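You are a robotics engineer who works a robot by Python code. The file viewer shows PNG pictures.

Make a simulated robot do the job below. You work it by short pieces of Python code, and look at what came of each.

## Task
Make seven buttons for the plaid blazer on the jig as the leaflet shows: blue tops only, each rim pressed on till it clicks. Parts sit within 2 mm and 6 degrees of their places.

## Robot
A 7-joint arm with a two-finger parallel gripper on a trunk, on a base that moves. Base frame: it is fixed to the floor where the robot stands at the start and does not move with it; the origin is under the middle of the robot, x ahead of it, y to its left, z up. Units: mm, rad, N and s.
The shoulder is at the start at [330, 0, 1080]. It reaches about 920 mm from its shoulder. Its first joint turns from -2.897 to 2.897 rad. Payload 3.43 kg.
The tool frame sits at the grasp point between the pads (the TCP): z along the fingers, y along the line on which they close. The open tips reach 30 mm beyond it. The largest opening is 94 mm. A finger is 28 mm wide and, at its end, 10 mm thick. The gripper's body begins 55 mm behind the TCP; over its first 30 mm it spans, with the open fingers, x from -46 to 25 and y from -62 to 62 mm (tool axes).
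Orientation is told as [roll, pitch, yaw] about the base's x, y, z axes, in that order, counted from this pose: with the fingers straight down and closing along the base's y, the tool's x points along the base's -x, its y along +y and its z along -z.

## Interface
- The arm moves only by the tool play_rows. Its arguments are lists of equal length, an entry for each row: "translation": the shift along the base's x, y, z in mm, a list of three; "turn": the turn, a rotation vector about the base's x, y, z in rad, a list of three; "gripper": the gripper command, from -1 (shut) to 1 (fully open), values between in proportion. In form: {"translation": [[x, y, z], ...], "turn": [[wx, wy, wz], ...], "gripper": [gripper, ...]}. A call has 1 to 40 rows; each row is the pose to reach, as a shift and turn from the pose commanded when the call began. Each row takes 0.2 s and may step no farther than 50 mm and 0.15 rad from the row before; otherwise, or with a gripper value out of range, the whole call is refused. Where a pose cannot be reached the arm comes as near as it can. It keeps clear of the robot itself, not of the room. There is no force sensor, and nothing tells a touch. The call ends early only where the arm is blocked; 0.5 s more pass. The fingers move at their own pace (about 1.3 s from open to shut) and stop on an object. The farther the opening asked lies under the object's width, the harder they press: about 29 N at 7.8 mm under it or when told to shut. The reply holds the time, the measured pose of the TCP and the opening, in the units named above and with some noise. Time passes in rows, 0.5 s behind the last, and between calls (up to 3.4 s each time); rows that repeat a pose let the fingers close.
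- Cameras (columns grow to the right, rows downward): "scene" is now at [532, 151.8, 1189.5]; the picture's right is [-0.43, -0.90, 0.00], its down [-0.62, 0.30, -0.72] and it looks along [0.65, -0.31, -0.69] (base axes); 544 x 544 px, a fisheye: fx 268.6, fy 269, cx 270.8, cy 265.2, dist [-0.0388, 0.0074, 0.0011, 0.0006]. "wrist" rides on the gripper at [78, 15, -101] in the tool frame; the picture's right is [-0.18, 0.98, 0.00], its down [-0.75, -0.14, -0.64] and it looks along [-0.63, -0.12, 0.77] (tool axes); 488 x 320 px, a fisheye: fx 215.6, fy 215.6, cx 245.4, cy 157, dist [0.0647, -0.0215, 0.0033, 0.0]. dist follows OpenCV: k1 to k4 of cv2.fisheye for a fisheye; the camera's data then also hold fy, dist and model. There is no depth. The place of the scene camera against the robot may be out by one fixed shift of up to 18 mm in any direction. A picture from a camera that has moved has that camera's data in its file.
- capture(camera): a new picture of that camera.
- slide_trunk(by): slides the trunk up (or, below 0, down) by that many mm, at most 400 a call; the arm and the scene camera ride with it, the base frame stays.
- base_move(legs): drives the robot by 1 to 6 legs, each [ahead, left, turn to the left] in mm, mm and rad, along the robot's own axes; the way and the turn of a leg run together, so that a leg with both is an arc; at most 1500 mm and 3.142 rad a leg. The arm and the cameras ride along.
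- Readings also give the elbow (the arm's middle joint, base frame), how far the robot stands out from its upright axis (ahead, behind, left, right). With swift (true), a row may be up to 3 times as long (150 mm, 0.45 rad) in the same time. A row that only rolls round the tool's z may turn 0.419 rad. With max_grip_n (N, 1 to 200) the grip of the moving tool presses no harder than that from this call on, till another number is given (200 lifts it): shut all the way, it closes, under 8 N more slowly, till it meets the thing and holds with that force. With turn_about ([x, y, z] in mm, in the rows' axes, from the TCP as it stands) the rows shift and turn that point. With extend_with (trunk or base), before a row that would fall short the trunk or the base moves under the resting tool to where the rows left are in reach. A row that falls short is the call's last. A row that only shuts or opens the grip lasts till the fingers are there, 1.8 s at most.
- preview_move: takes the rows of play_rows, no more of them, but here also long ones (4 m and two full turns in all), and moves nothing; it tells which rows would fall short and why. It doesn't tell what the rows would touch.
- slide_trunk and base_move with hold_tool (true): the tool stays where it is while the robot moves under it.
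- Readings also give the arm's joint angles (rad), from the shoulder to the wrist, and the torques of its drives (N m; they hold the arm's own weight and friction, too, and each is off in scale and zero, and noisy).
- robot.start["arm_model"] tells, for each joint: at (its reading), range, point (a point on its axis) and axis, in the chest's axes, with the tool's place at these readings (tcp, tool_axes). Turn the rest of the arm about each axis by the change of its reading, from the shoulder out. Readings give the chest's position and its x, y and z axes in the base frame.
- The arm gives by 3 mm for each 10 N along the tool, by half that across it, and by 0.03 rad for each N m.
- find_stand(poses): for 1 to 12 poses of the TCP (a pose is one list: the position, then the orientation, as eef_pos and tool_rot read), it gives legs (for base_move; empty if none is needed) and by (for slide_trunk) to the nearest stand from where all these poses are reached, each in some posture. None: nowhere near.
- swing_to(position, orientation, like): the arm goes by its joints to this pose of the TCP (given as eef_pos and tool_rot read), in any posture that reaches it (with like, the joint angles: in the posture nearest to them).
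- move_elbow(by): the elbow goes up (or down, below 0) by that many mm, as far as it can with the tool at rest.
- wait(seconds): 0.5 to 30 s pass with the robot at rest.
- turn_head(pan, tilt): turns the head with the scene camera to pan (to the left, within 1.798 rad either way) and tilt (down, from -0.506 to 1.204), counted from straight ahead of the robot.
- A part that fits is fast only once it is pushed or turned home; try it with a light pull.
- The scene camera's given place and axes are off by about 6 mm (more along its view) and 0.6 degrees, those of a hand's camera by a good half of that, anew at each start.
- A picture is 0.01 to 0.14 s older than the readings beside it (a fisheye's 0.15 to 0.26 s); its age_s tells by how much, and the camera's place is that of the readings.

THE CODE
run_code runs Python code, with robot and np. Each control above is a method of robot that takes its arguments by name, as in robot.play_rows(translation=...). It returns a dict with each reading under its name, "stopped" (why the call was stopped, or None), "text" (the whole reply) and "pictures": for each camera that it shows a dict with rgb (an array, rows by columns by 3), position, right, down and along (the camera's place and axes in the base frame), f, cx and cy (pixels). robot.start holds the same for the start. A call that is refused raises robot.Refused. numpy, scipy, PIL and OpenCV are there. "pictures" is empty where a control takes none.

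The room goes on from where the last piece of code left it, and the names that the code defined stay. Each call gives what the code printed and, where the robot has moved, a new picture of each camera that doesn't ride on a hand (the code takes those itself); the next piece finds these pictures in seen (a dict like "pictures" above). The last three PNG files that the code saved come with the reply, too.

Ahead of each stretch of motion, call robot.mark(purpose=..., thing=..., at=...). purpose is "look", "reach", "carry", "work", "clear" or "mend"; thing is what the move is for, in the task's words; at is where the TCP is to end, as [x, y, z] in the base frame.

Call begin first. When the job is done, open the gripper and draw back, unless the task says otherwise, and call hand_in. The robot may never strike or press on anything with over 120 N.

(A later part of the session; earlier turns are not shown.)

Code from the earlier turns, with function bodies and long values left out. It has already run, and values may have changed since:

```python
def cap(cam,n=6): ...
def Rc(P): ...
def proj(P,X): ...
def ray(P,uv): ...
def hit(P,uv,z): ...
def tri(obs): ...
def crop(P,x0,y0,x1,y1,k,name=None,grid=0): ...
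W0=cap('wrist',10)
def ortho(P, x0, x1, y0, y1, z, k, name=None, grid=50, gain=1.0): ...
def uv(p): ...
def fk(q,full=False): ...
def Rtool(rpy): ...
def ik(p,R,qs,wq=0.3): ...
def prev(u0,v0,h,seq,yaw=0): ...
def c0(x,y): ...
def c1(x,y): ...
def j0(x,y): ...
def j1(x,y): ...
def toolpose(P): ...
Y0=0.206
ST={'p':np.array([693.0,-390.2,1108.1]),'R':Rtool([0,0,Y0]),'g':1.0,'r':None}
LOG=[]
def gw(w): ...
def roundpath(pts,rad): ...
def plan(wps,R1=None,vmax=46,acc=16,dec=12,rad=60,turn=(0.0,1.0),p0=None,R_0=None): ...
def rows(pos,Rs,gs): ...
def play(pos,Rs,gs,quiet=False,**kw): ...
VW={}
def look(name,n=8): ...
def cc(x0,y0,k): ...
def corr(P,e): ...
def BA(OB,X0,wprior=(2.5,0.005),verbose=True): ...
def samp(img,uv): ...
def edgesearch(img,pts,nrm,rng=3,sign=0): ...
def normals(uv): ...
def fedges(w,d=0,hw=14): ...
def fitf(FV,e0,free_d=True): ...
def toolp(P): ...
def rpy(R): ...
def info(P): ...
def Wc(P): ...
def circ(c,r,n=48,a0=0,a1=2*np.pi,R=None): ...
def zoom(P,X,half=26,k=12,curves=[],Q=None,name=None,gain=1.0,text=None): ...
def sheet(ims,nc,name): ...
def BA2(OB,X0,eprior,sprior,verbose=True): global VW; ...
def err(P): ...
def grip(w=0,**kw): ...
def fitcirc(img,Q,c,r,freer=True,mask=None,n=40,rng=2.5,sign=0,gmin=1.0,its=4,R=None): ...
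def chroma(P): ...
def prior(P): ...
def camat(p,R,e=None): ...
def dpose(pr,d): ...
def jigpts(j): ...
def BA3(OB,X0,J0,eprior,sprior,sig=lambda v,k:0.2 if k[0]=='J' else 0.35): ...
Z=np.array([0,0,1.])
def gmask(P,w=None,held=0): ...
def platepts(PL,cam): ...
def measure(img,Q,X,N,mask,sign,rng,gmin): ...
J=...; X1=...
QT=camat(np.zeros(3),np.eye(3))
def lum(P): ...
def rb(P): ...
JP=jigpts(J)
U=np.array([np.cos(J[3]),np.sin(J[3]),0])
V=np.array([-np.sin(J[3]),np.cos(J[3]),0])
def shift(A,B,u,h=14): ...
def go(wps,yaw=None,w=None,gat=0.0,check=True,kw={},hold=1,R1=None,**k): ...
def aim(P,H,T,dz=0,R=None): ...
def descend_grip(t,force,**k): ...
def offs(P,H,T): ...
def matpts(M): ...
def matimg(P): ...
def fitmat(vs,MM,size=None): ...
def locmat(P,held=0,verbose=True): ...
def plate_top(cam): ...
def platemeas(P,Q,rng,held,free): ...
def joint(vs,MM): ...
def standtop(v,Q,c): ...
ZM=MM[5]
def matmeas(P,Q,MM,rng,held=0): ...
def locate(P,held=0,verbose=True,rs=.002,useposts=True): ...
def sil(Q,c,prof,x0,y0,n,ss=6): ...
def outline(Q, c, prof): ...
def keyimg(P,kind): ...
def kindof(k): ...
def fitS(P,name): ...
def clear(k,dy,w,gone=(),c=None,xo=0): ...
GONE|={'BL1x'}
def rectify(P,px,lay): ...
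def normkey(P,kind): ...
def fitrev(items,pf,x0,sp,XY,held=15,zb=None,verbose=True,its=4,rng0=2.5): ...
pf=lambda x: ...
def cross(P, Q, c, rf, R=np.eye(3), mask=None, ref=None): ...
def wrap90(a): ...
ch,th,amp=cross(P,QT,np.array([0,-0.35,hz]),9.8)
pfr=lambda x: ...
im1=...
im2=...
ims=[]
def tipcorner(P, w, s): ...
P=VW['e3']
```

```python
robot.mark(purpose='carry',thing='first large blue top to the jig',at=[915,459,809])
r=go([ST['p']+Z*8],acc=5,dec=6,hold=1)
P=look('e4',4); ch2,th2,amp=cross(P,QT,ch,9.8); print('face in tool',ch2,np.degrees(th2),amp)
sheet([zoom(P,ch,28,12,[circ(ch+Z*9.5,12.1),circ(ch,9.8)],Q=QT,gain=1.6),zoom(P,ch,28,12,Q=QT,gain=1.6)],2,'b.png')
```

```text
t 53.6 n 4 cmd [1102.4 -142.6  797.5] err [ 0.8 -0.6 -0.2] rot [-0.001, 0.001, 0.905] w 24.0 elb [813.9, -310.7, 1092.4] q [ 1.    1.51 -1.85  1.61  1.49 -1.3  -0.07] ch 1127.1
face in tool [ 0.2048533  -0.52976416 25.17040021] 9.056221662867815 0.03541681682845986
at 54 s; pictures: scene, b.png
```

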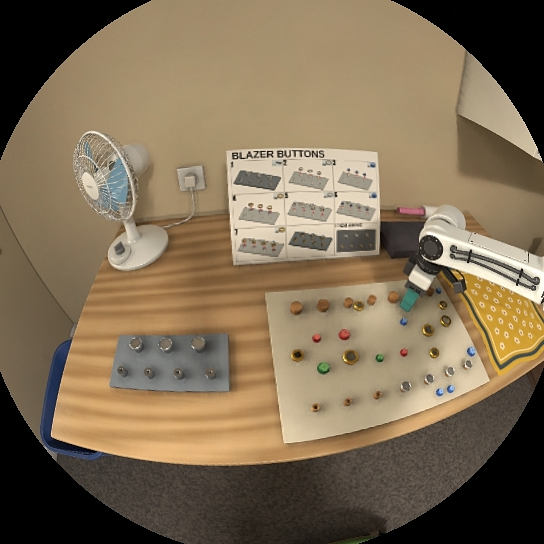

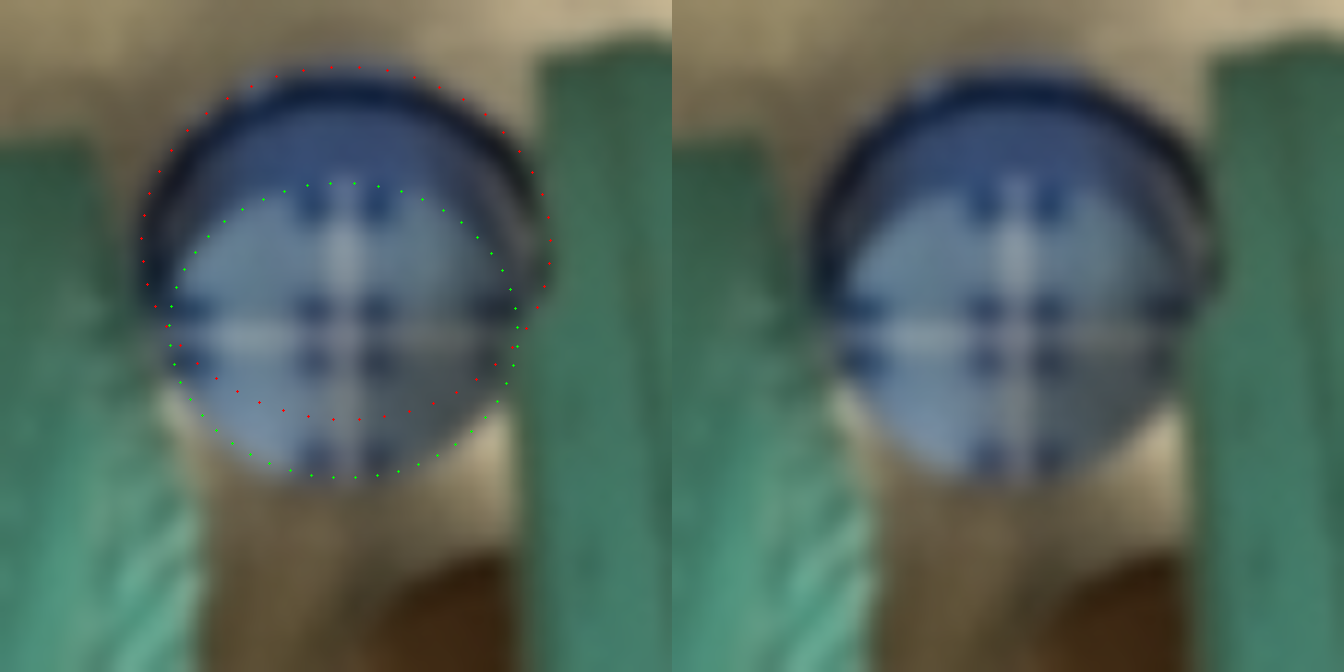

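```python
HT=9.5
def placeyaw(th,near=Y0):
    return near+wrap90(J[3]+th-near)
yw=placeyaw(th2); print(yw)
p=ST['p'].copy(); T=JP['JL1']
r=go([p+Z*50,[T[0],T[1],850],[T[0],T[1],823]],yaw=yw,rad=[40,26],acc=12,dec=8,hold=2,turn=(.08,.9))
P=look('e5',6); p,R=locate(P,held=13)
ch2,th2,amp=cross(P,QT,np.array([0,-.5,25.4]),9.8); print('face in tool',ch2,np.degrees(th2),amp)
c=JP['JL1']
sheet([zoom(P,c+Z*8,36,11,[circ(c+Z*5.2,14),circ(p+R@(ch2+Z*HT),12.1)],Q=P['Q'],gain=1.3),zoom(P,c+Z*8,36,11,Q=P['Q'],gain=1.3)],2,'b.png')
crop(P,0,0,488,320,3,'a.png',20);
```

```text
0.3757984050492331
t 58.5 n 22 cmd [915.4 459.5 823. ] err [ 0.8  1.2 -1.3] rot [0.0, 0.003, 0.375] w 24.0 elb [841.5, 126.8, 1084.1] q [-0.26  1.46 -1.7   1.17  1.52 -1.41  1.28] ch 1130.3
loc [916.3  459.31 822.41] -cmd [ 0.92 -0.14 -0.59] -prior [ 0.2  -0.84  0.39] rpy [0.0001 0.0032 0.3828] sd [0.1  0.1  0.14] e0:7/0.07 e1:6/0.15 e2:14/0.09 e3:12/0.08 JS2:24/0.15 JS3:24/0.27 JS1:24/0.12
face in tool [ 0.0236245  -0.43901597 25.4       ] 10.786727454058937 0.046957310526742194
at 58 s; pictures: scene, b.png, a.png
```

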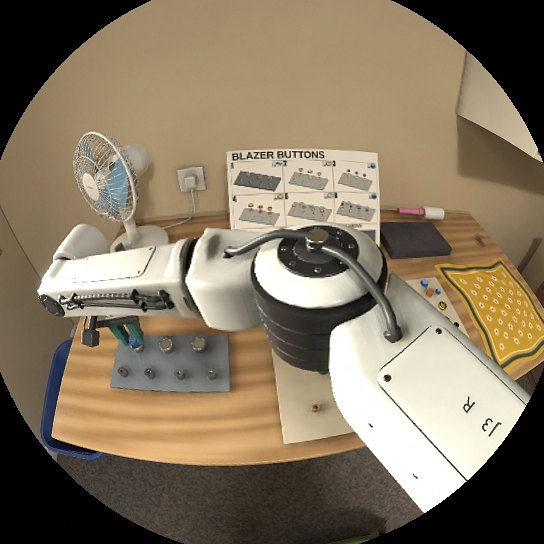

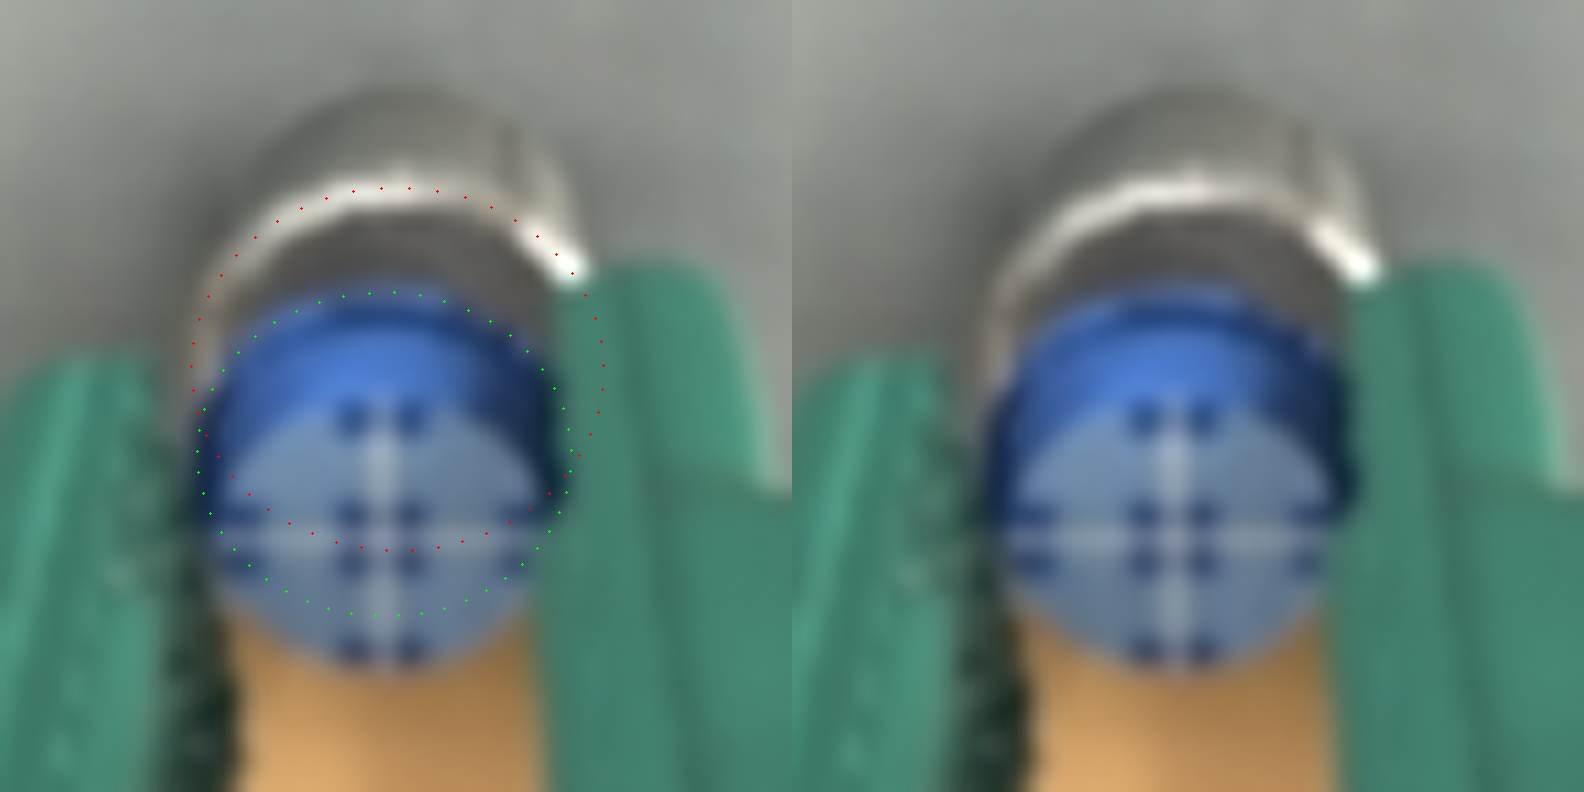

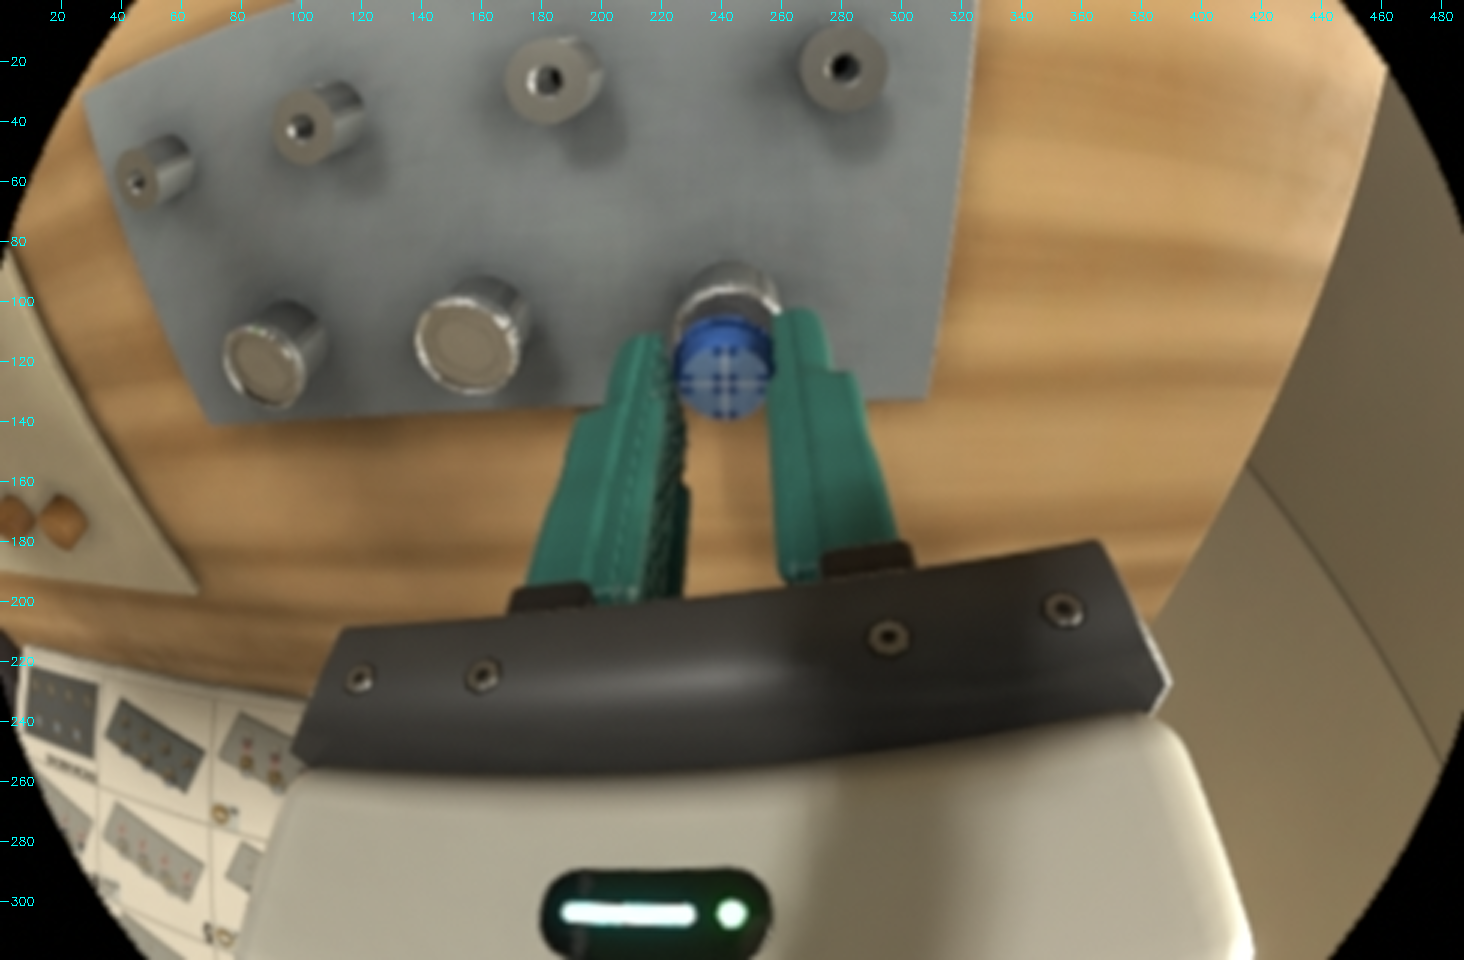

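```python
def uvz(d): return (np.array(d)@np.array([U,V,Z]).T).round(2)
ims=[]
for v,k in [('b4','JL1'),('c3','JL1'),('c5','JL1'),('d3','JL1'),('c5','JL2'),('d3','JL2'),('d5','JL2'),('e5','JL2'),('d5','JL3'),('e5','JL3')]:
    P=VW[v]; c,rr,m,e=fitcirc(chroma(P),P['Q'],JP[k]+Z*5.2,13.5,sign=-1,rng=2.5)
    c2,r2,m2,e2=fitcirc(lum(P),P['Q'],JP[k]+Z*5.2,12.7,sign=1,rng=1.5,gmin=6)
    print(v,k,uvz(c-JP[k]),round(rr,2),round(e,2),'|',uvz(c2-JP[k]),round(r2,2),round(e2,2))
    ims.append(zoom(P,c,24,7,[m,m2],Q=P['Q'],text=v+k,gain=1.2))
sheet(ims,5,'a.png')
```

```text
b4 JL1 [-0.39  0.59  5.2 ] 12.44 0.25 | [-0.28  0.64  5.2 ] 12.62 0.13
c3 JL1 [-0.26  0.35  5.2 ] 12.58 0.19 | [-0.23  0.37  5.2 ] 12.64 0.08
c5 JL1 [-0.28  0.26  5.2 ] 12.59 0.26 | [-0.19  0.4   5.2 ] 12.66 0.1
d3 JL1 [ 0.17 -0.8   5.2 ] 13.36 0.55 | [-0.08  0.17  5.2 ] 12.56 0.07
c5 JL2 [-1.09  0.91  5.2 ] 12.63 0.27 | [-1.05  0.63  5.2 ] 12.59 0.1
d3 JL2 [-0.06 -0.87  5.2 ] 13.98 0.44 | [-1.12  0.51  5.2 ] 12.59 0.09
d5 JL2 [-1.43  0.45  5.2 ] 12.61 0.24 | [-1.28  0.58  5.2 ] 12.64 0.09
e5 JL2 [-0.86  0.99  5.2 ] 12.45 0.29 | [-0.92  0.87  5.2 ] 12.51 0.09
d5 JL3 [-1.    0.89  5.2 ] 13.23 0.49 | [-0.32  0.27  5.2 ] 12.61 0.1
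e5 JL3 [0.39 1.36 5.2 ] 12.67 0.28 | [0.27 0.94 5.2 ] 12.59 0.24
at 58 s; pictures: a.png
```

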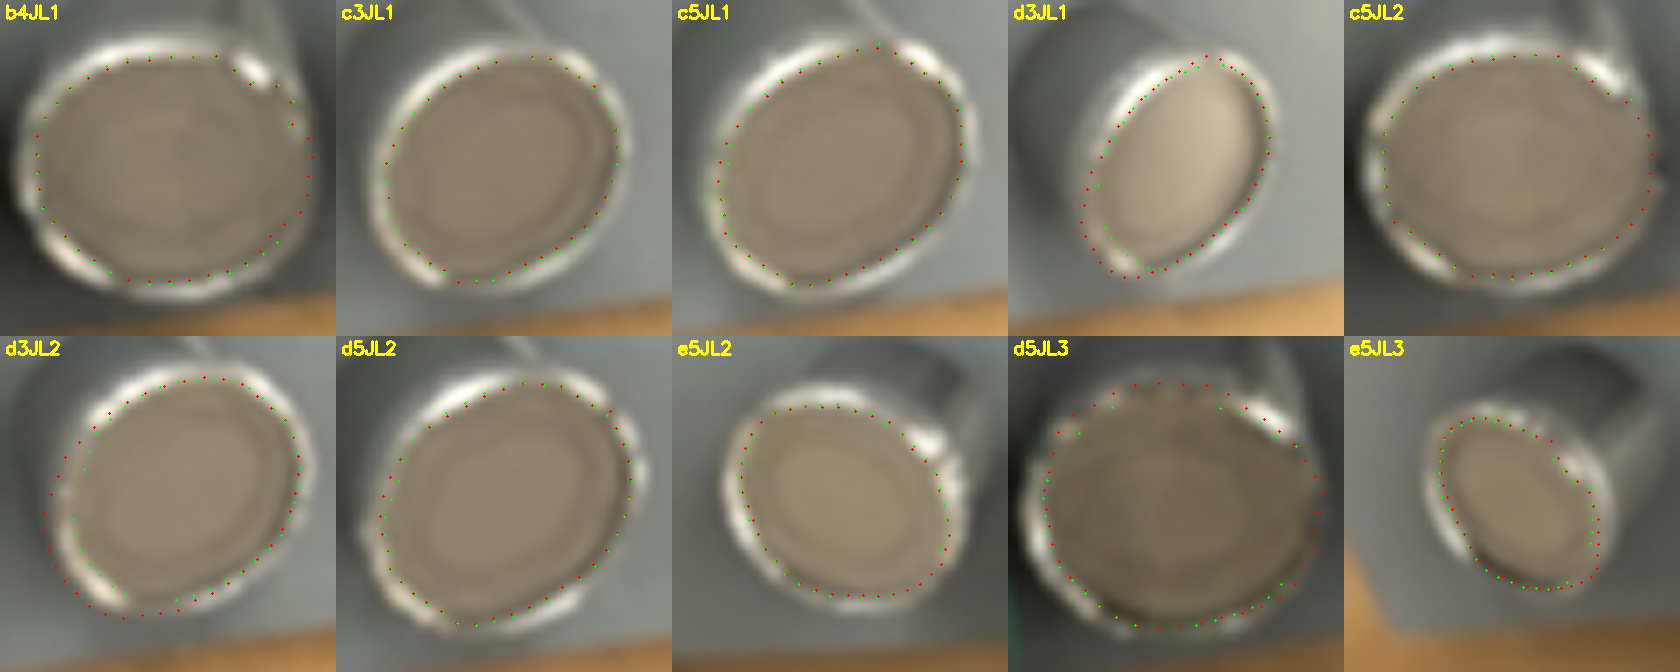

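```python
CUP={'JL1':JP['JL1']+0.0*U+0.55*V,'JL2':JP['JL2']-0.8*U+0.65*V,'JL3':JP['JL3']+0.1*U+0.3*V}
HT=10.0
P=VW['e5']; H=ch2+Z*HT; offs(P,H,CUP['JL1'])
ycur=rpy(P['pose'][1])[2]; dy=wrap90(J[3]+np.radians(10.3)-ycur); print('dyaw',dy)
t=aim(P,H,CUP['JL1'],2.0)
r=go([t],yaw=rpy(ST['R'])[2]+dy,vmax=5,dec=3,acc=8,hold=2)
P=look('e6',4); p,R=locate(P,held=13); ch3,th3,amp=cross(P,QT,ch2,9.8); print(ch3,np.degrees(th3)); o=offs(P,ch3+Z*HT,CUP['JL1']); print(r['joint torques'],LOG[-2][2]['joint torques'])
c=CUP['JL1']
sheet([zoom(P,c+Z*8,30,12,[circ(c+Z*4.75,12.6),circ(p+R@(ch3+Z*HT),12.1)],Q=P['Q'],gain=1.3),zoom(P,c+Z*8,30,12,Q=P['Q'],gain=1.3)],2,'b.png')
```

```text
offset u,v,z [ 0.8  -1.34 14.67]
dyaw 0.01471392085043255
t 59.7 n 6 cmd [914.3 460.6 810.3] err [ 1.9 -0.5  0.5] rot [0.0, 0.003, 0.388] w 24.0 elb [839.1, 130.0, 1076.5] q [-0.27  1.44 -1.71  1.16  1.51 -1.4   1.26] ch 1130.3
loc [915.53 460.3  810.32] -cmd [ 1.22 -0.29 -0.01] -prior [-0.2   0.64 -0.57] rpy [0.0003 0.0025 0.3881] sd [0.08 0.09 0.13] e0:6/0.02 e1:5/0.05 e2:9/0.06 e3:12/0.05 JS2:24/0.17 JS3:24/0.15 JS1:24/0.12
[-0.21237777 -0.47650383 25.4       ] 10.637287640597389
offset u,v,z [ 0.52 -0.2   2.58]
[0.47, 28.39, 11.79, 2.29, -0.65, -0.14, 0.18] [-0.18, 29.26, 13.34, 1.47, -0.86, -0.12, 0.14]
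at 60 s; pictures: scene, b.png
```

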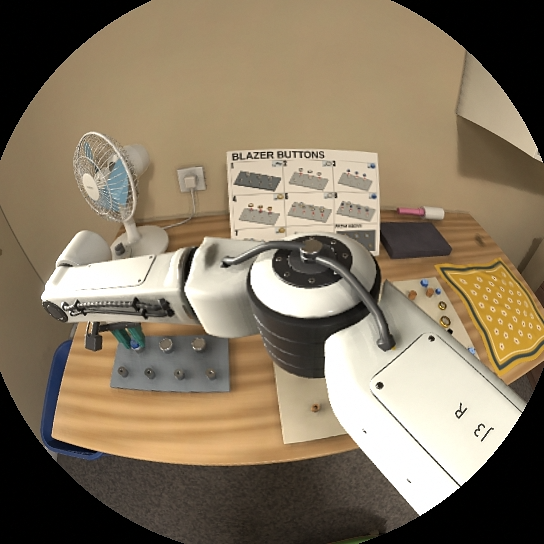

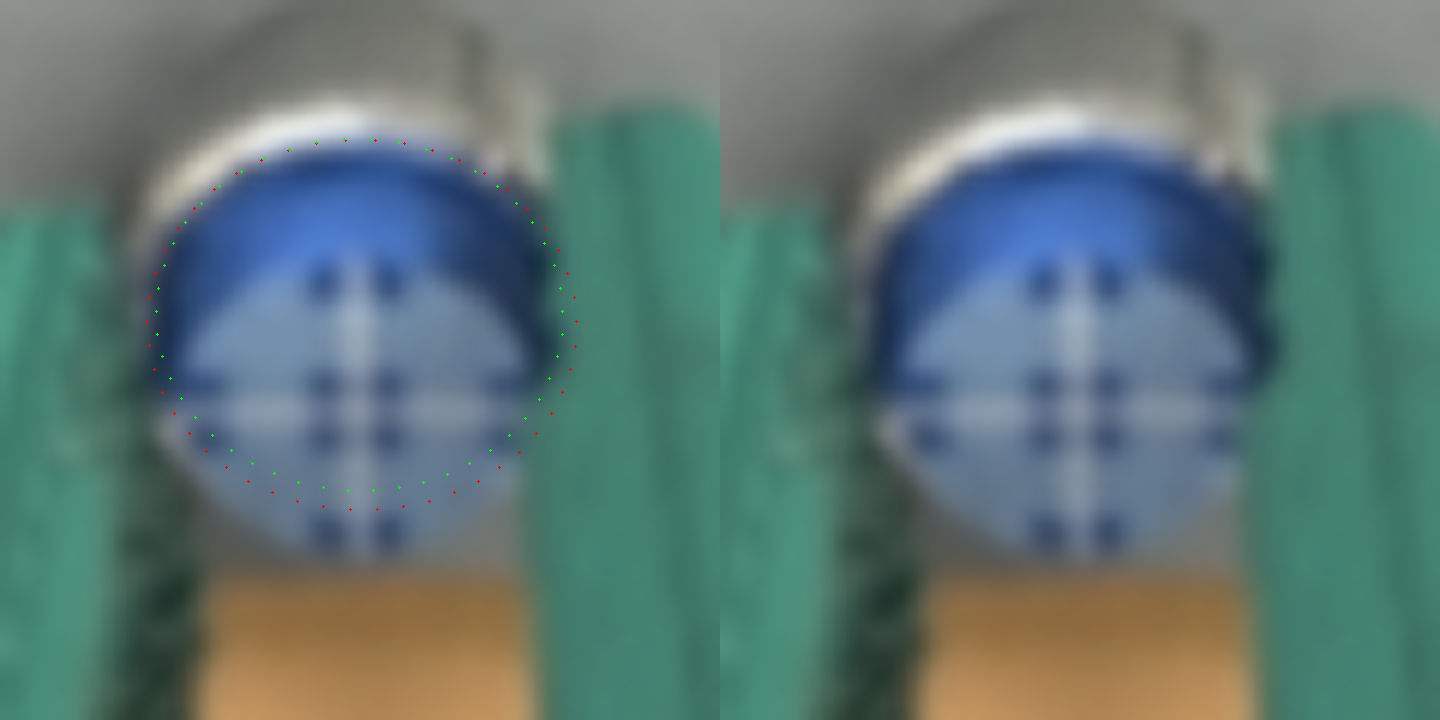

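```python
robot.mark(purpose='clear',thing='first large blue top',at=(ST['p']+[0,0,30]).round().tolist())
r=grip(32); GONE.add('TL1')
P=look('e7',4); p,R=locate(P); c=CUP['JL1']
cf,th,amp=cross(P,P['Q'],c+Z*12.8,9.8); print('face',uvz(cf-c),'angle',np.degrees(wrap90(th-J[3])),amp)
sheet([zoom(P,c+Z*8,30,12,[circ(c+Z*4.75,12.6),circ(c+Z*12.8,10)],Q=P['Q'],gain=1.3),zoom(P,c+Z*8,30,12,Q=P['Q'],gain=1.3)],2,'b.png')
for v in ['e2','e3']:
    Pv=VW[v]; Q=camat(*prior(Pv)); 
    for k in ['TL2','TS1','TS2']:
        c_,th,amp=cross(Pv,Q,np.r_[X1[k][:2]+[1,2.5],ZM+HT],9.8 if k[1]=='L' else 6.2); print(v,k,c_.round(1),np.degrees(wrap90(th-J[3])).round(1),amp.round(3))
```

```text
t 60.5 n 1 cmd [914.3 460.6 810.3] err [ 0.6 -0.8  0.8] rot [0.0, 0.003, 0.388] w 31.7 elb [839.7, 131.0, 1077.6] q [-0.27  1.44 -1.71  1.15  1.51 -1.4   1.26] ch 1130.2
loc [915.55 460.32 809.82] -cmd [ 1.24 -0.27 -0.51] -prior [ 0.27  0.19 -0.33] rpy [-0.0001  0.0031  0.388 ] sd [0.09 0.09 0.13] e0:6/0.05 e1:5/0.14 e2:10/0.09 e3:11/0.07 JS2:24/0.21 JS3:24/0.19 JS1:24/0.24
face [ 0.29 -0.41 12.8 ] angle -1.7400561352418529 0.0525129934270794
e2 TL2 [1189.9 -225.6  764.3] -11.7 0.04
e2 TS1 [1054.2 -124.4  764.3] -31.8 0.043
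e2 TS2 [1161.8 -264.7  764.3] -8.3 0.019
e3 TL2 [1191.8 -224.8  764.3] -12.1 0.038
e3 TS1 [1054.8 -122.9  764.3] -31.5 0.052
e3 TS2 [1163.4 -264.2  764.3] -7.6 0.021
at 61 s; pictures: scene, b.png
```

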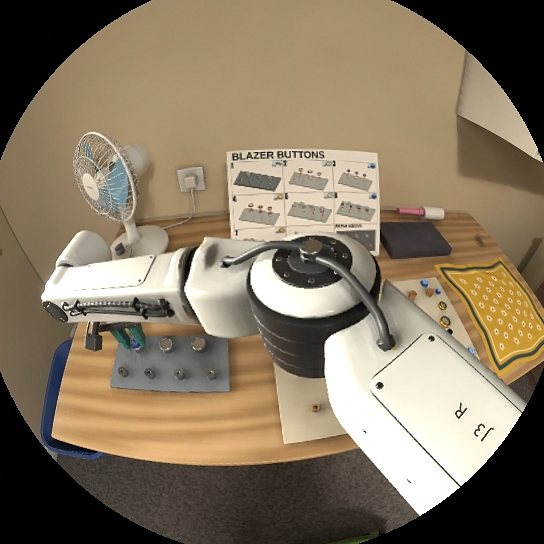

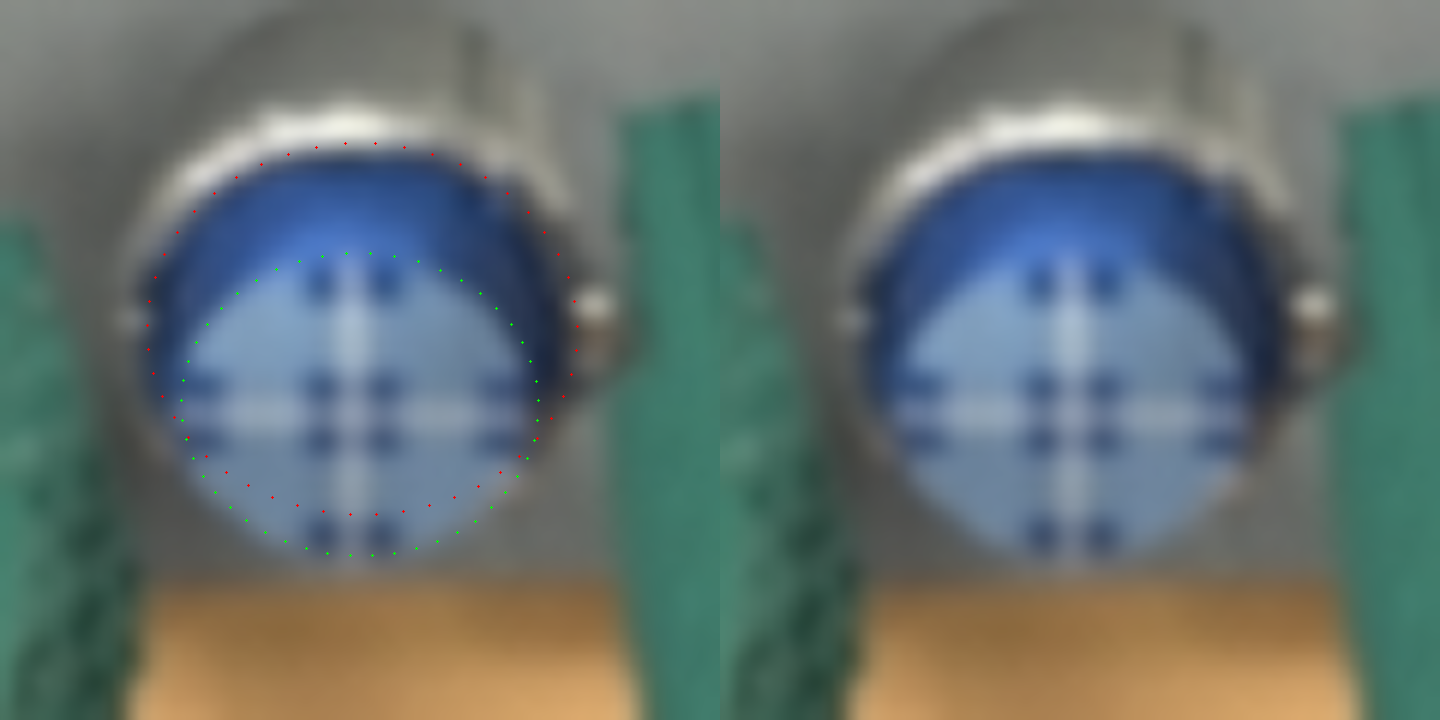

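```python
def hover(k,dy,w,thing,z=812,via=[],zt=850):
    c=X1[k]; robot.mark(purpose='reach',thing=thing,at=[round(c[0]),round(c[1]),788])
    p=ST['p'].copy()
    return go([[p[0],p[1],zt]]+via+[[c[0],c[1],zt],[c[0],c[1],z]],yaw=Y0+dy,w=w,gat=0.25,rad=[30]+[100]*len(via)+[32],acc=14,dec=9,hold=2,turn=(.08,.9))
def seetop(name,k):
    P=look(name,6); P['pose']=prior(P); P['Q']=camat(*P['pose']); rf=9.8 if k[1]=='L' else 6.2; c=np.r_[X1[k][:2],ZM+HT]
    # coarse centre from the light-blue face, then the cross
    a=P['rgbf']*100/P['rgbf'][20:150].mean(); key=np.clip(np.minimum(a[...,2]-a[...,0]-5,a[...,1]-45),0,12); u=proj(P['Q'],c)[0]; yy,xx=np.mgrid[:320,:488]
    for i in range(6): wv=key*(np.hypot(xx-u[0],yy-u[1])<rf*1.5+(6 if i<3 else 1)); u=np.array([(wv*xx).sum(),(wv*yy).sum()])/max(wv.sum(),1e-9)
    cf,th,amp=cross(P,P['Q'],hit(P['Q'],u,ZM+HT)[0],rf); print('pose-cmd',(P['pose'][0]-ST['p']).round(2),'face',cf.round(2),'from map',(cf-c).round(1),'angle',np.degrees(wrap90(th-J[3])).round(1),amp.round(3))
    crop(P,0,0,488,320,2.5,'a.png',20)
    sheet([zoom(P,cf,22,12,[circ(cf-Z*HT,rf+2.3),circ(cf,rf)],Q=P['Q'],gain=1.3)],1,'b.png'); return P,cf,th
r=hover('TL2',0,32,'second large blue top')
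if r: P,cf,th=seetop('f1','TL2')
```

```text
t 65.8 n 24 cmd [1190.7 -228.   812. ] err [-1.7 -1.2 -0.4] rot [-0.001, -0.001, 0.204] w 31.7 elb [852.4, -249.6, 1080.3] q [ 0.82  1.44 -1.72  0.97  1.55 -1.38  0.17] ch 1132.7
pose-cmd [-0.86 -0.94 -0.39] face [1189.44 -225.85  764.3 ] from map [-1.3  2.1  0. ] angle -11.3 0.038
at 66 s; pictures: scene, a.png, b.png
```

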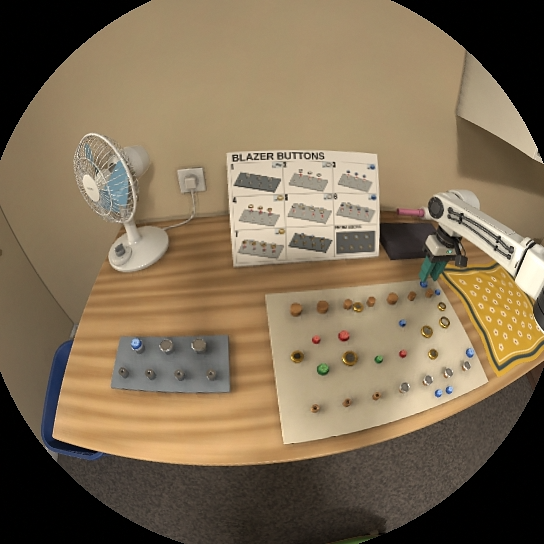

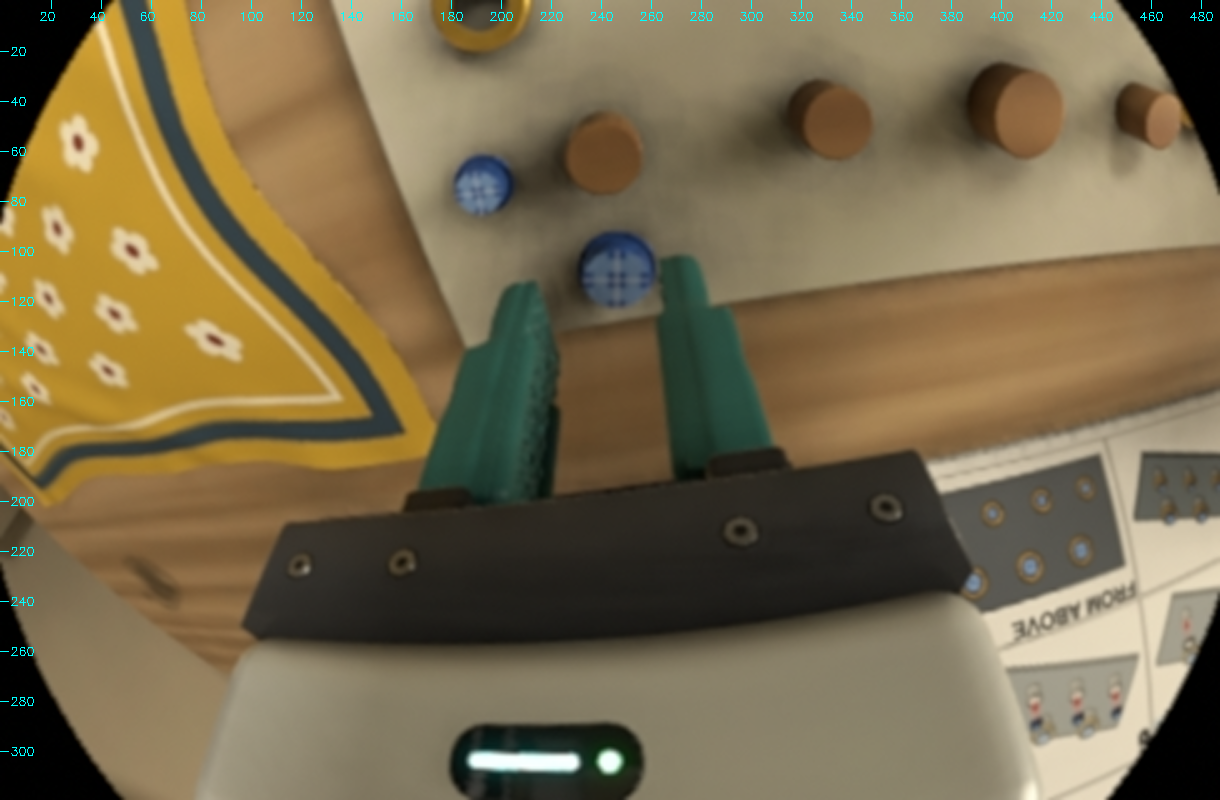

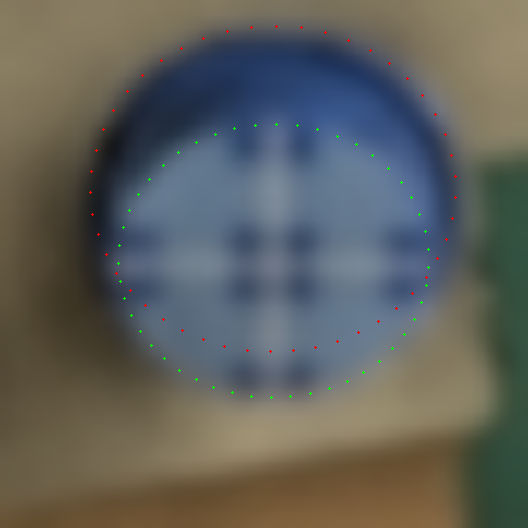

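```python
def picktop(P,cf,k,name,zc=ZM+34.7,force=10):
    rf=9.8 if k[1]=='L' else 6.2
    t=aim(P,np.array([0,-0.4,24.5]),cf); t[2]=zc
    r=descend_grip(t,force,dec=7)
    P=look(name,6); pg,Rg=prior(P); hz=(pg[2]*2+ST['p'][2]-0.5)/3-(ZM+HT)
    ch,th,amp=cross(P,QT,np.array([0,-0.4,hz]),rf); print('pose-cmd',(pg-ST['p']).round(2),'face in tool',ch.round(2),np.degrees(th).round(1),amp.round(3))
    sheet([zoom(P,ch,26,12,[circ(ch+Z*HT,rf+2.3),circ(ch,rf)],Q=QT,gain=1.7),zoom(P,ch,26,12,Q=QT,gain=1.7)],2,'b.png'); return ch,th
ch,th2=picktop(P,cf,'TL2','f2')
```

```text
t 68.0 n 6 cmd [1190.2 -224.5  789. ] err [-0.8  0.1  0. ] rot [0.003, 0.001, 0.21] w 23.8 elb [852.8, -242.9, 1071.3] q [ 0.8   1.43 -1.76  0.95  1.57 -1.34  0.16] ch 1129.7
pose-cmd [-0.63  0.14  0.12] face in tool [ 0.13 -0.36 24.62] 9.1 0.024
at 68 s; pictures: scene, b.png
```

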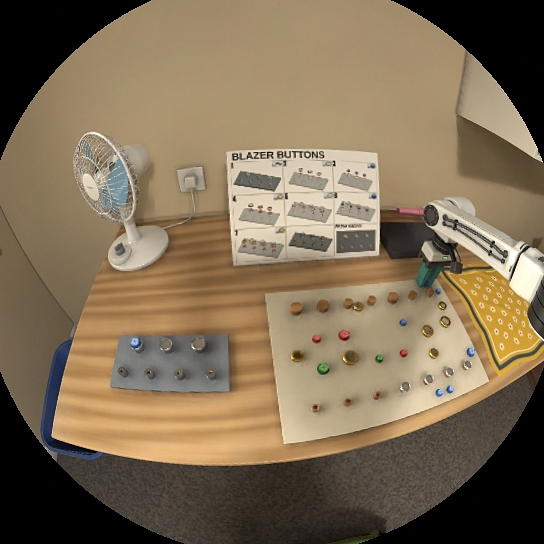

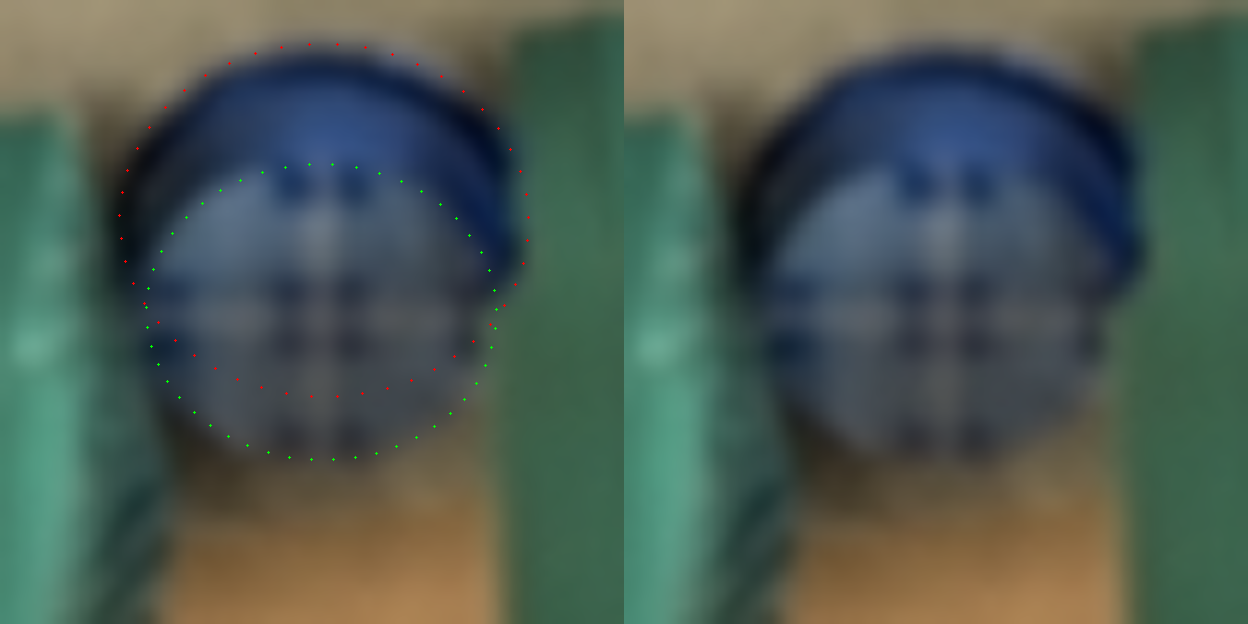

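```python
def carry(T,yaw,thing,z,zt=850,via=[],zend=None):
    robot.mark(purpose='carry',thing=thing,at=[round(T[0]),round(T[1]),zend or 809])
    p=ST['p'].copy()
    return go([[p[0],p[1],zt]]+via+[[T[0],T[1],zt],[T[0],T[1],z]],yaw=yaw,rad=[42]+[100]*len(via)+[min(26,zt-z-1)],acc=11,dec=8,hold=2,turn=(.08,.9))
def seeheld(name,k,ch,c,rf=9.8):
    P=look(name,6); p,R=locate(P,held=rf+3.5)
    ch2,th2,amp=cross(P,QT,ch,rf); print('face in tool',ch2.round(2),np.degrees(th2).round(1),amp.round(3),'angle to jig',np.degrees(wrap90(rpy(R)[2]-th2-J[3])).round(1)); offs(P,ch2+Z*HT,c)
    im=zoom(P,c+Z*9,32,10,[circ(c+Z*4.75,rf+2.8),circ(p+R@(ch2+Z*HT),rf+2.3)],Q=P['Q'],gain=1.3)
    return P,ch2,th2,im
r=carry(CUP['JL2']-0.8*U,placeyaw(np.radians(10.9)),'second large blue top to the jig',821)
if r:
    P,ch2,th2,im=seeheld('f3','JL2',ch,CUP['JL2']); c=CUP['JL1']
    cf,th,amp=cross(P,P['Q'],c+Z*12.8,9.8); print('JL1 face',uvz(cf-c),'angle',np.degrees(wrap90(th-J[3])),amp)
    sheet([im,zoom(P,c+Z*8,26,12,[circ(c+Z*4.75,12.6),circ(c+Z*12.8,10)],Q=P['Q'],gain=1.3)],2,'b.png')
```

```text
t 72.7 n 23 cmd [928.8 391.2 821. ] err [ 0.9 -0.2 -0.2] rot [0.0, 0.001, 0.408] w 23.8 elb [877.4, 58.1, 1084.4] q [-0.04  1.46 -1.73  1.46  1.48 -1.4   1.32] ch 1131.7
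loc [929.4  390.75 820.66] -cmd [ 0.56 -0.5  -0.34] -prior [ 0.27 -0.51 -0.69] rpy [ 0.0027 -0.0003  0.4079] sd [0.09 0.1  0.07] e1:6/0.09 e2:14/0.04 e3:14/0.06 JS2:24/0.18 JS3:24/0.17 JS4:24/0.20 JS1:24/0.40
face in tool [ 0.1  -0.41 24.62] 11.0 0.045 angle to jig -0.1
offset u,v,z [-0.38 -0.94 13.7 ]
JL1 face [ 0.35 -0.62 12.8 ] angle -1.679604535427001 0.07815601170657868
at 73 s; pictures: scene, b.png
```

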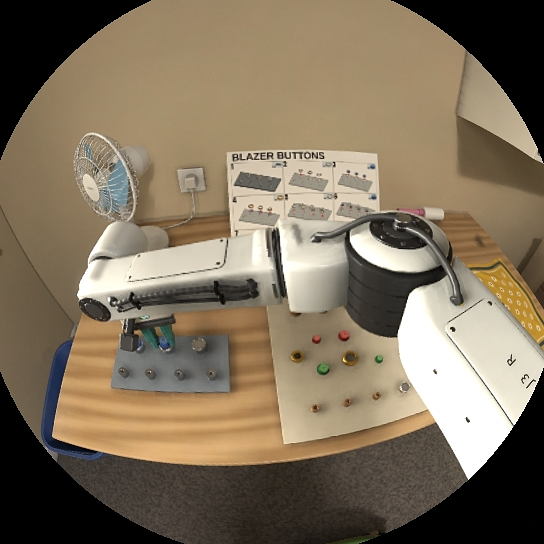

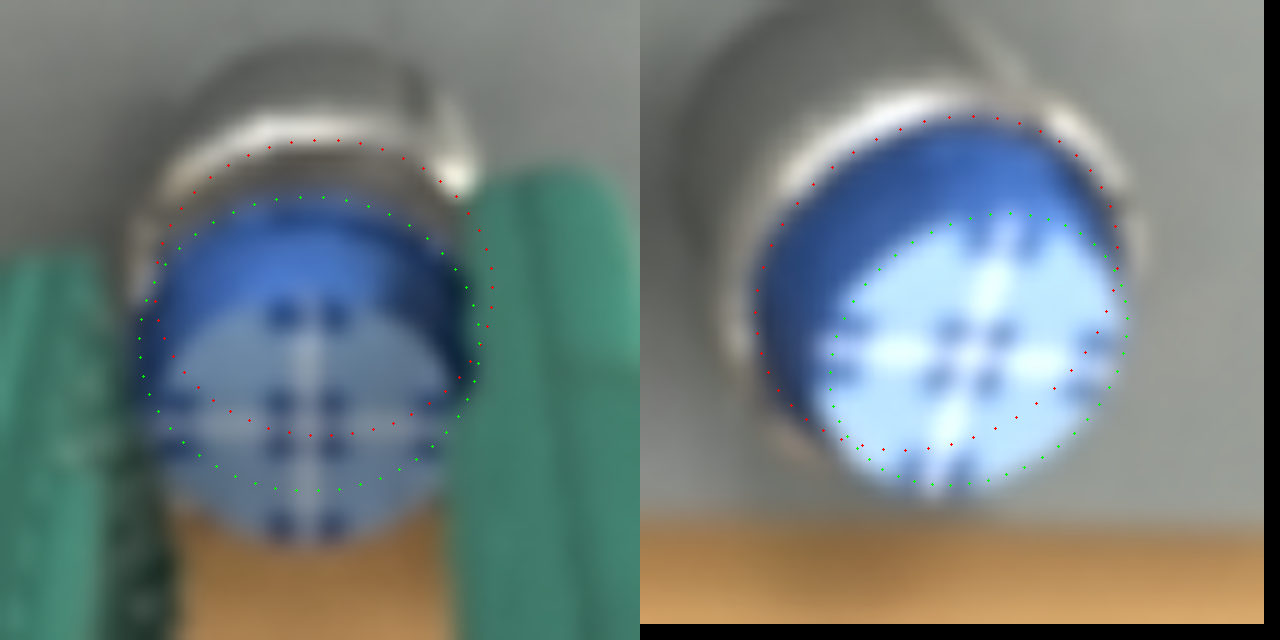

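```python
FZ=12.5
def settop(P,ch,th,k,name,thing,w,rf=9.8):
    c=CUP[k]; ycur=rpy(P['pose'][1])[2]; dy=wrap90(J[3]+th-ycur); dy=dy if abs(dy)>0.015 else 0
    t=aim(P,ch+Z*HT,c-0.2*U,FZ-HT-0.3)
    r=go([t],yaw=rpy(ST['R'])[2]+dy,vmax=5,dec=3,acc=8,hold=2)
    P=look(name+'a',4); p,R=locate(P,held=rf+3.5); ch3,th3,amp=cross(P,QT,ch,rf); print('slip',(ch3-ch).round(2)); o=offs(P,ch3+Z*HT,c)
    ims=[zoom(P,c+Z*8,28,11,[circ(c+Z*4.75,rf+2.8),circ(c+Z*FZ,rf)],Q=P['Q'],gain=1.3)]
    if o[2]<3.6 and np.hypot(o[0],o[1])<1.2:
        robot.mark(purpose='clear',thing=thing,at=(ST['p']+[0,0,30]).round().tolist())
        r=grip(w); P=look(name+'b',4); p,R=locate(P)
        cf,th,amp=cross(P,P['Q'],c+Z*FZ,rf); print('released: face',uvz(cf-c),'angle',np.degrees(wrap90(th-J[3])).round(1),amp.round(3))
        ims.append(zoom(P,c+Z*8,28,11,[circ(c+Z*4.75,rf+2.8),circ(c+Z*FZ,rf)],Q=P['Q'],gain=1.3))
    else: print('NOT RELEASED')
    sheet(ims,2,'c.png')
settop(P,ch2,th2,'JL2','f4','second large blue top',32); GONE.add('TL2')
```

```text
t 74.0 n 6 cmd [928.8 392.2 809.5] err [-0.  -1.2  1.1] rot [0.0, 0.001, 0.408] w 23.8 elb [875.2, 58.7, 1078.9] q [-0.05  1.44 -1.74  1.44  1.46 -1.39  1.31] ch 1131.8
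loc [930.11 391.57 810.17] -cmd [ 1.3  -0.63  0.67] -prior [ 0.77 -0.24 -0.96] rpy [ 0.0022 -0.0003  0.4076] sd [0.07 0.09 0.07] e0:1/0.18 e1:5/0.02 e2:14/0.07 e3:14/0.07 JS2:24/0.20 JS3:24/0.15 JS4:24/0.22 JS1:24/0.46
slip [0.01 0.   0.  ]
offset u,v,z [ 0.48 -0.3   3.21]
t 75.0 n 1 cmd [928.8 392.2 809.5] err [-1.8  0.2  0.5] rot [-0.002, 0.001, 0.408] w 31.9 elb [875.2, 58.7, 1078.9] q [-0.05  1.44 -1.74  1.44  1.46 -1.39  1.31] ch 1131.7
loc [929.8  391.76 809.44] -cmd [ 0.99 -0.44 -0.06] -prior [ 1.68  0.17 -0.15] rpy [0.     0.0001 0.4079] sd [0.07 0.09 0.07] e0:1/0.22 e1:4/0.11 e2:14/0.08 e3:14/0.07 JS2:24/0.20 JS3:24/0.16 JS4:24/0.17 JS1:24/0.49
released: face [-2.28 -5.94 12.5 ] angle 7.8 0.009
at 75 s; pictures: scene, c.png
```

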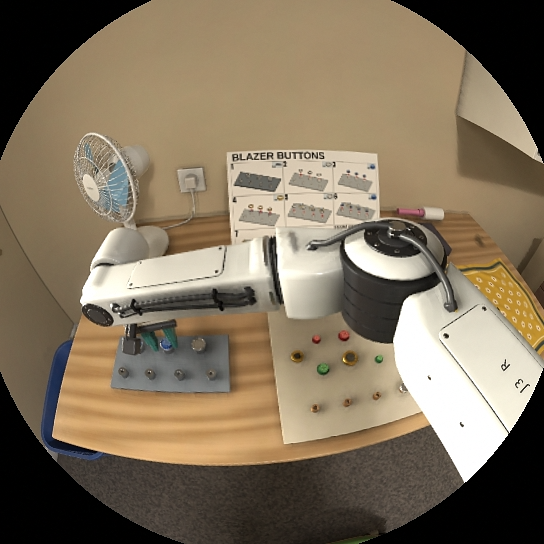

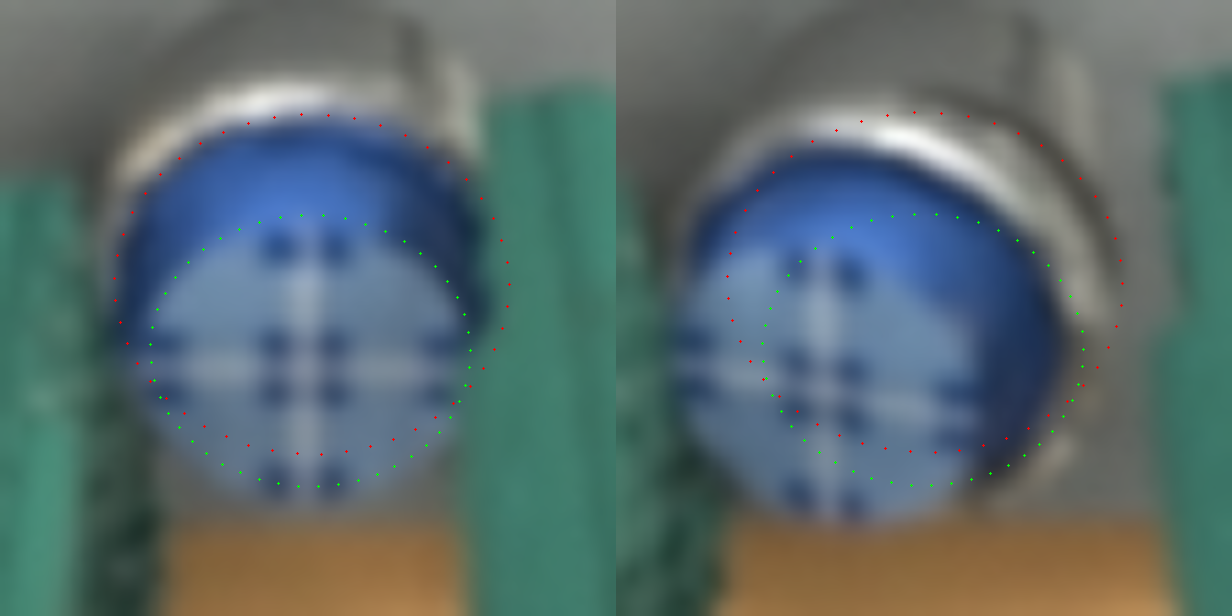

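```python
P=look('f5',8); p,R=locate(P); c=CUP['JL2']
S=cap('scene',8)
sheet([zoom(P,c+Z*8,40,11,[circ(JP['JL2'],13),np.array([p+R@[x,s*16,32.8] for x in np.linspace(-13.5,13.5,10) for s in (1,-1)])],Q=P['Q'],gain=1.5),crop(S,145,322,190,367,19)],2,'a.png')
print(shift(VW['f4b'],P,(235,128),12))
```

```text
loc [929.78 391.71 809.42] -cmd [ 0.97 -0.49 -0.08] -prior [ 1.66  0.14 -0.17] rpy [ 0.     -0.0001  0.4077] sd [0.07 0.09 0.07] e0:1/0.16 e1:4/0.13 e2:14/0.07 e3:14/0.05 JS2:24/0.24 JS3:24/0.13 JS4:24/0.18 JS1:24/0.46
(array([-0.11088562,  0.04468536]), 0.998358919324607)
at 75 s; pictures: a.png
```

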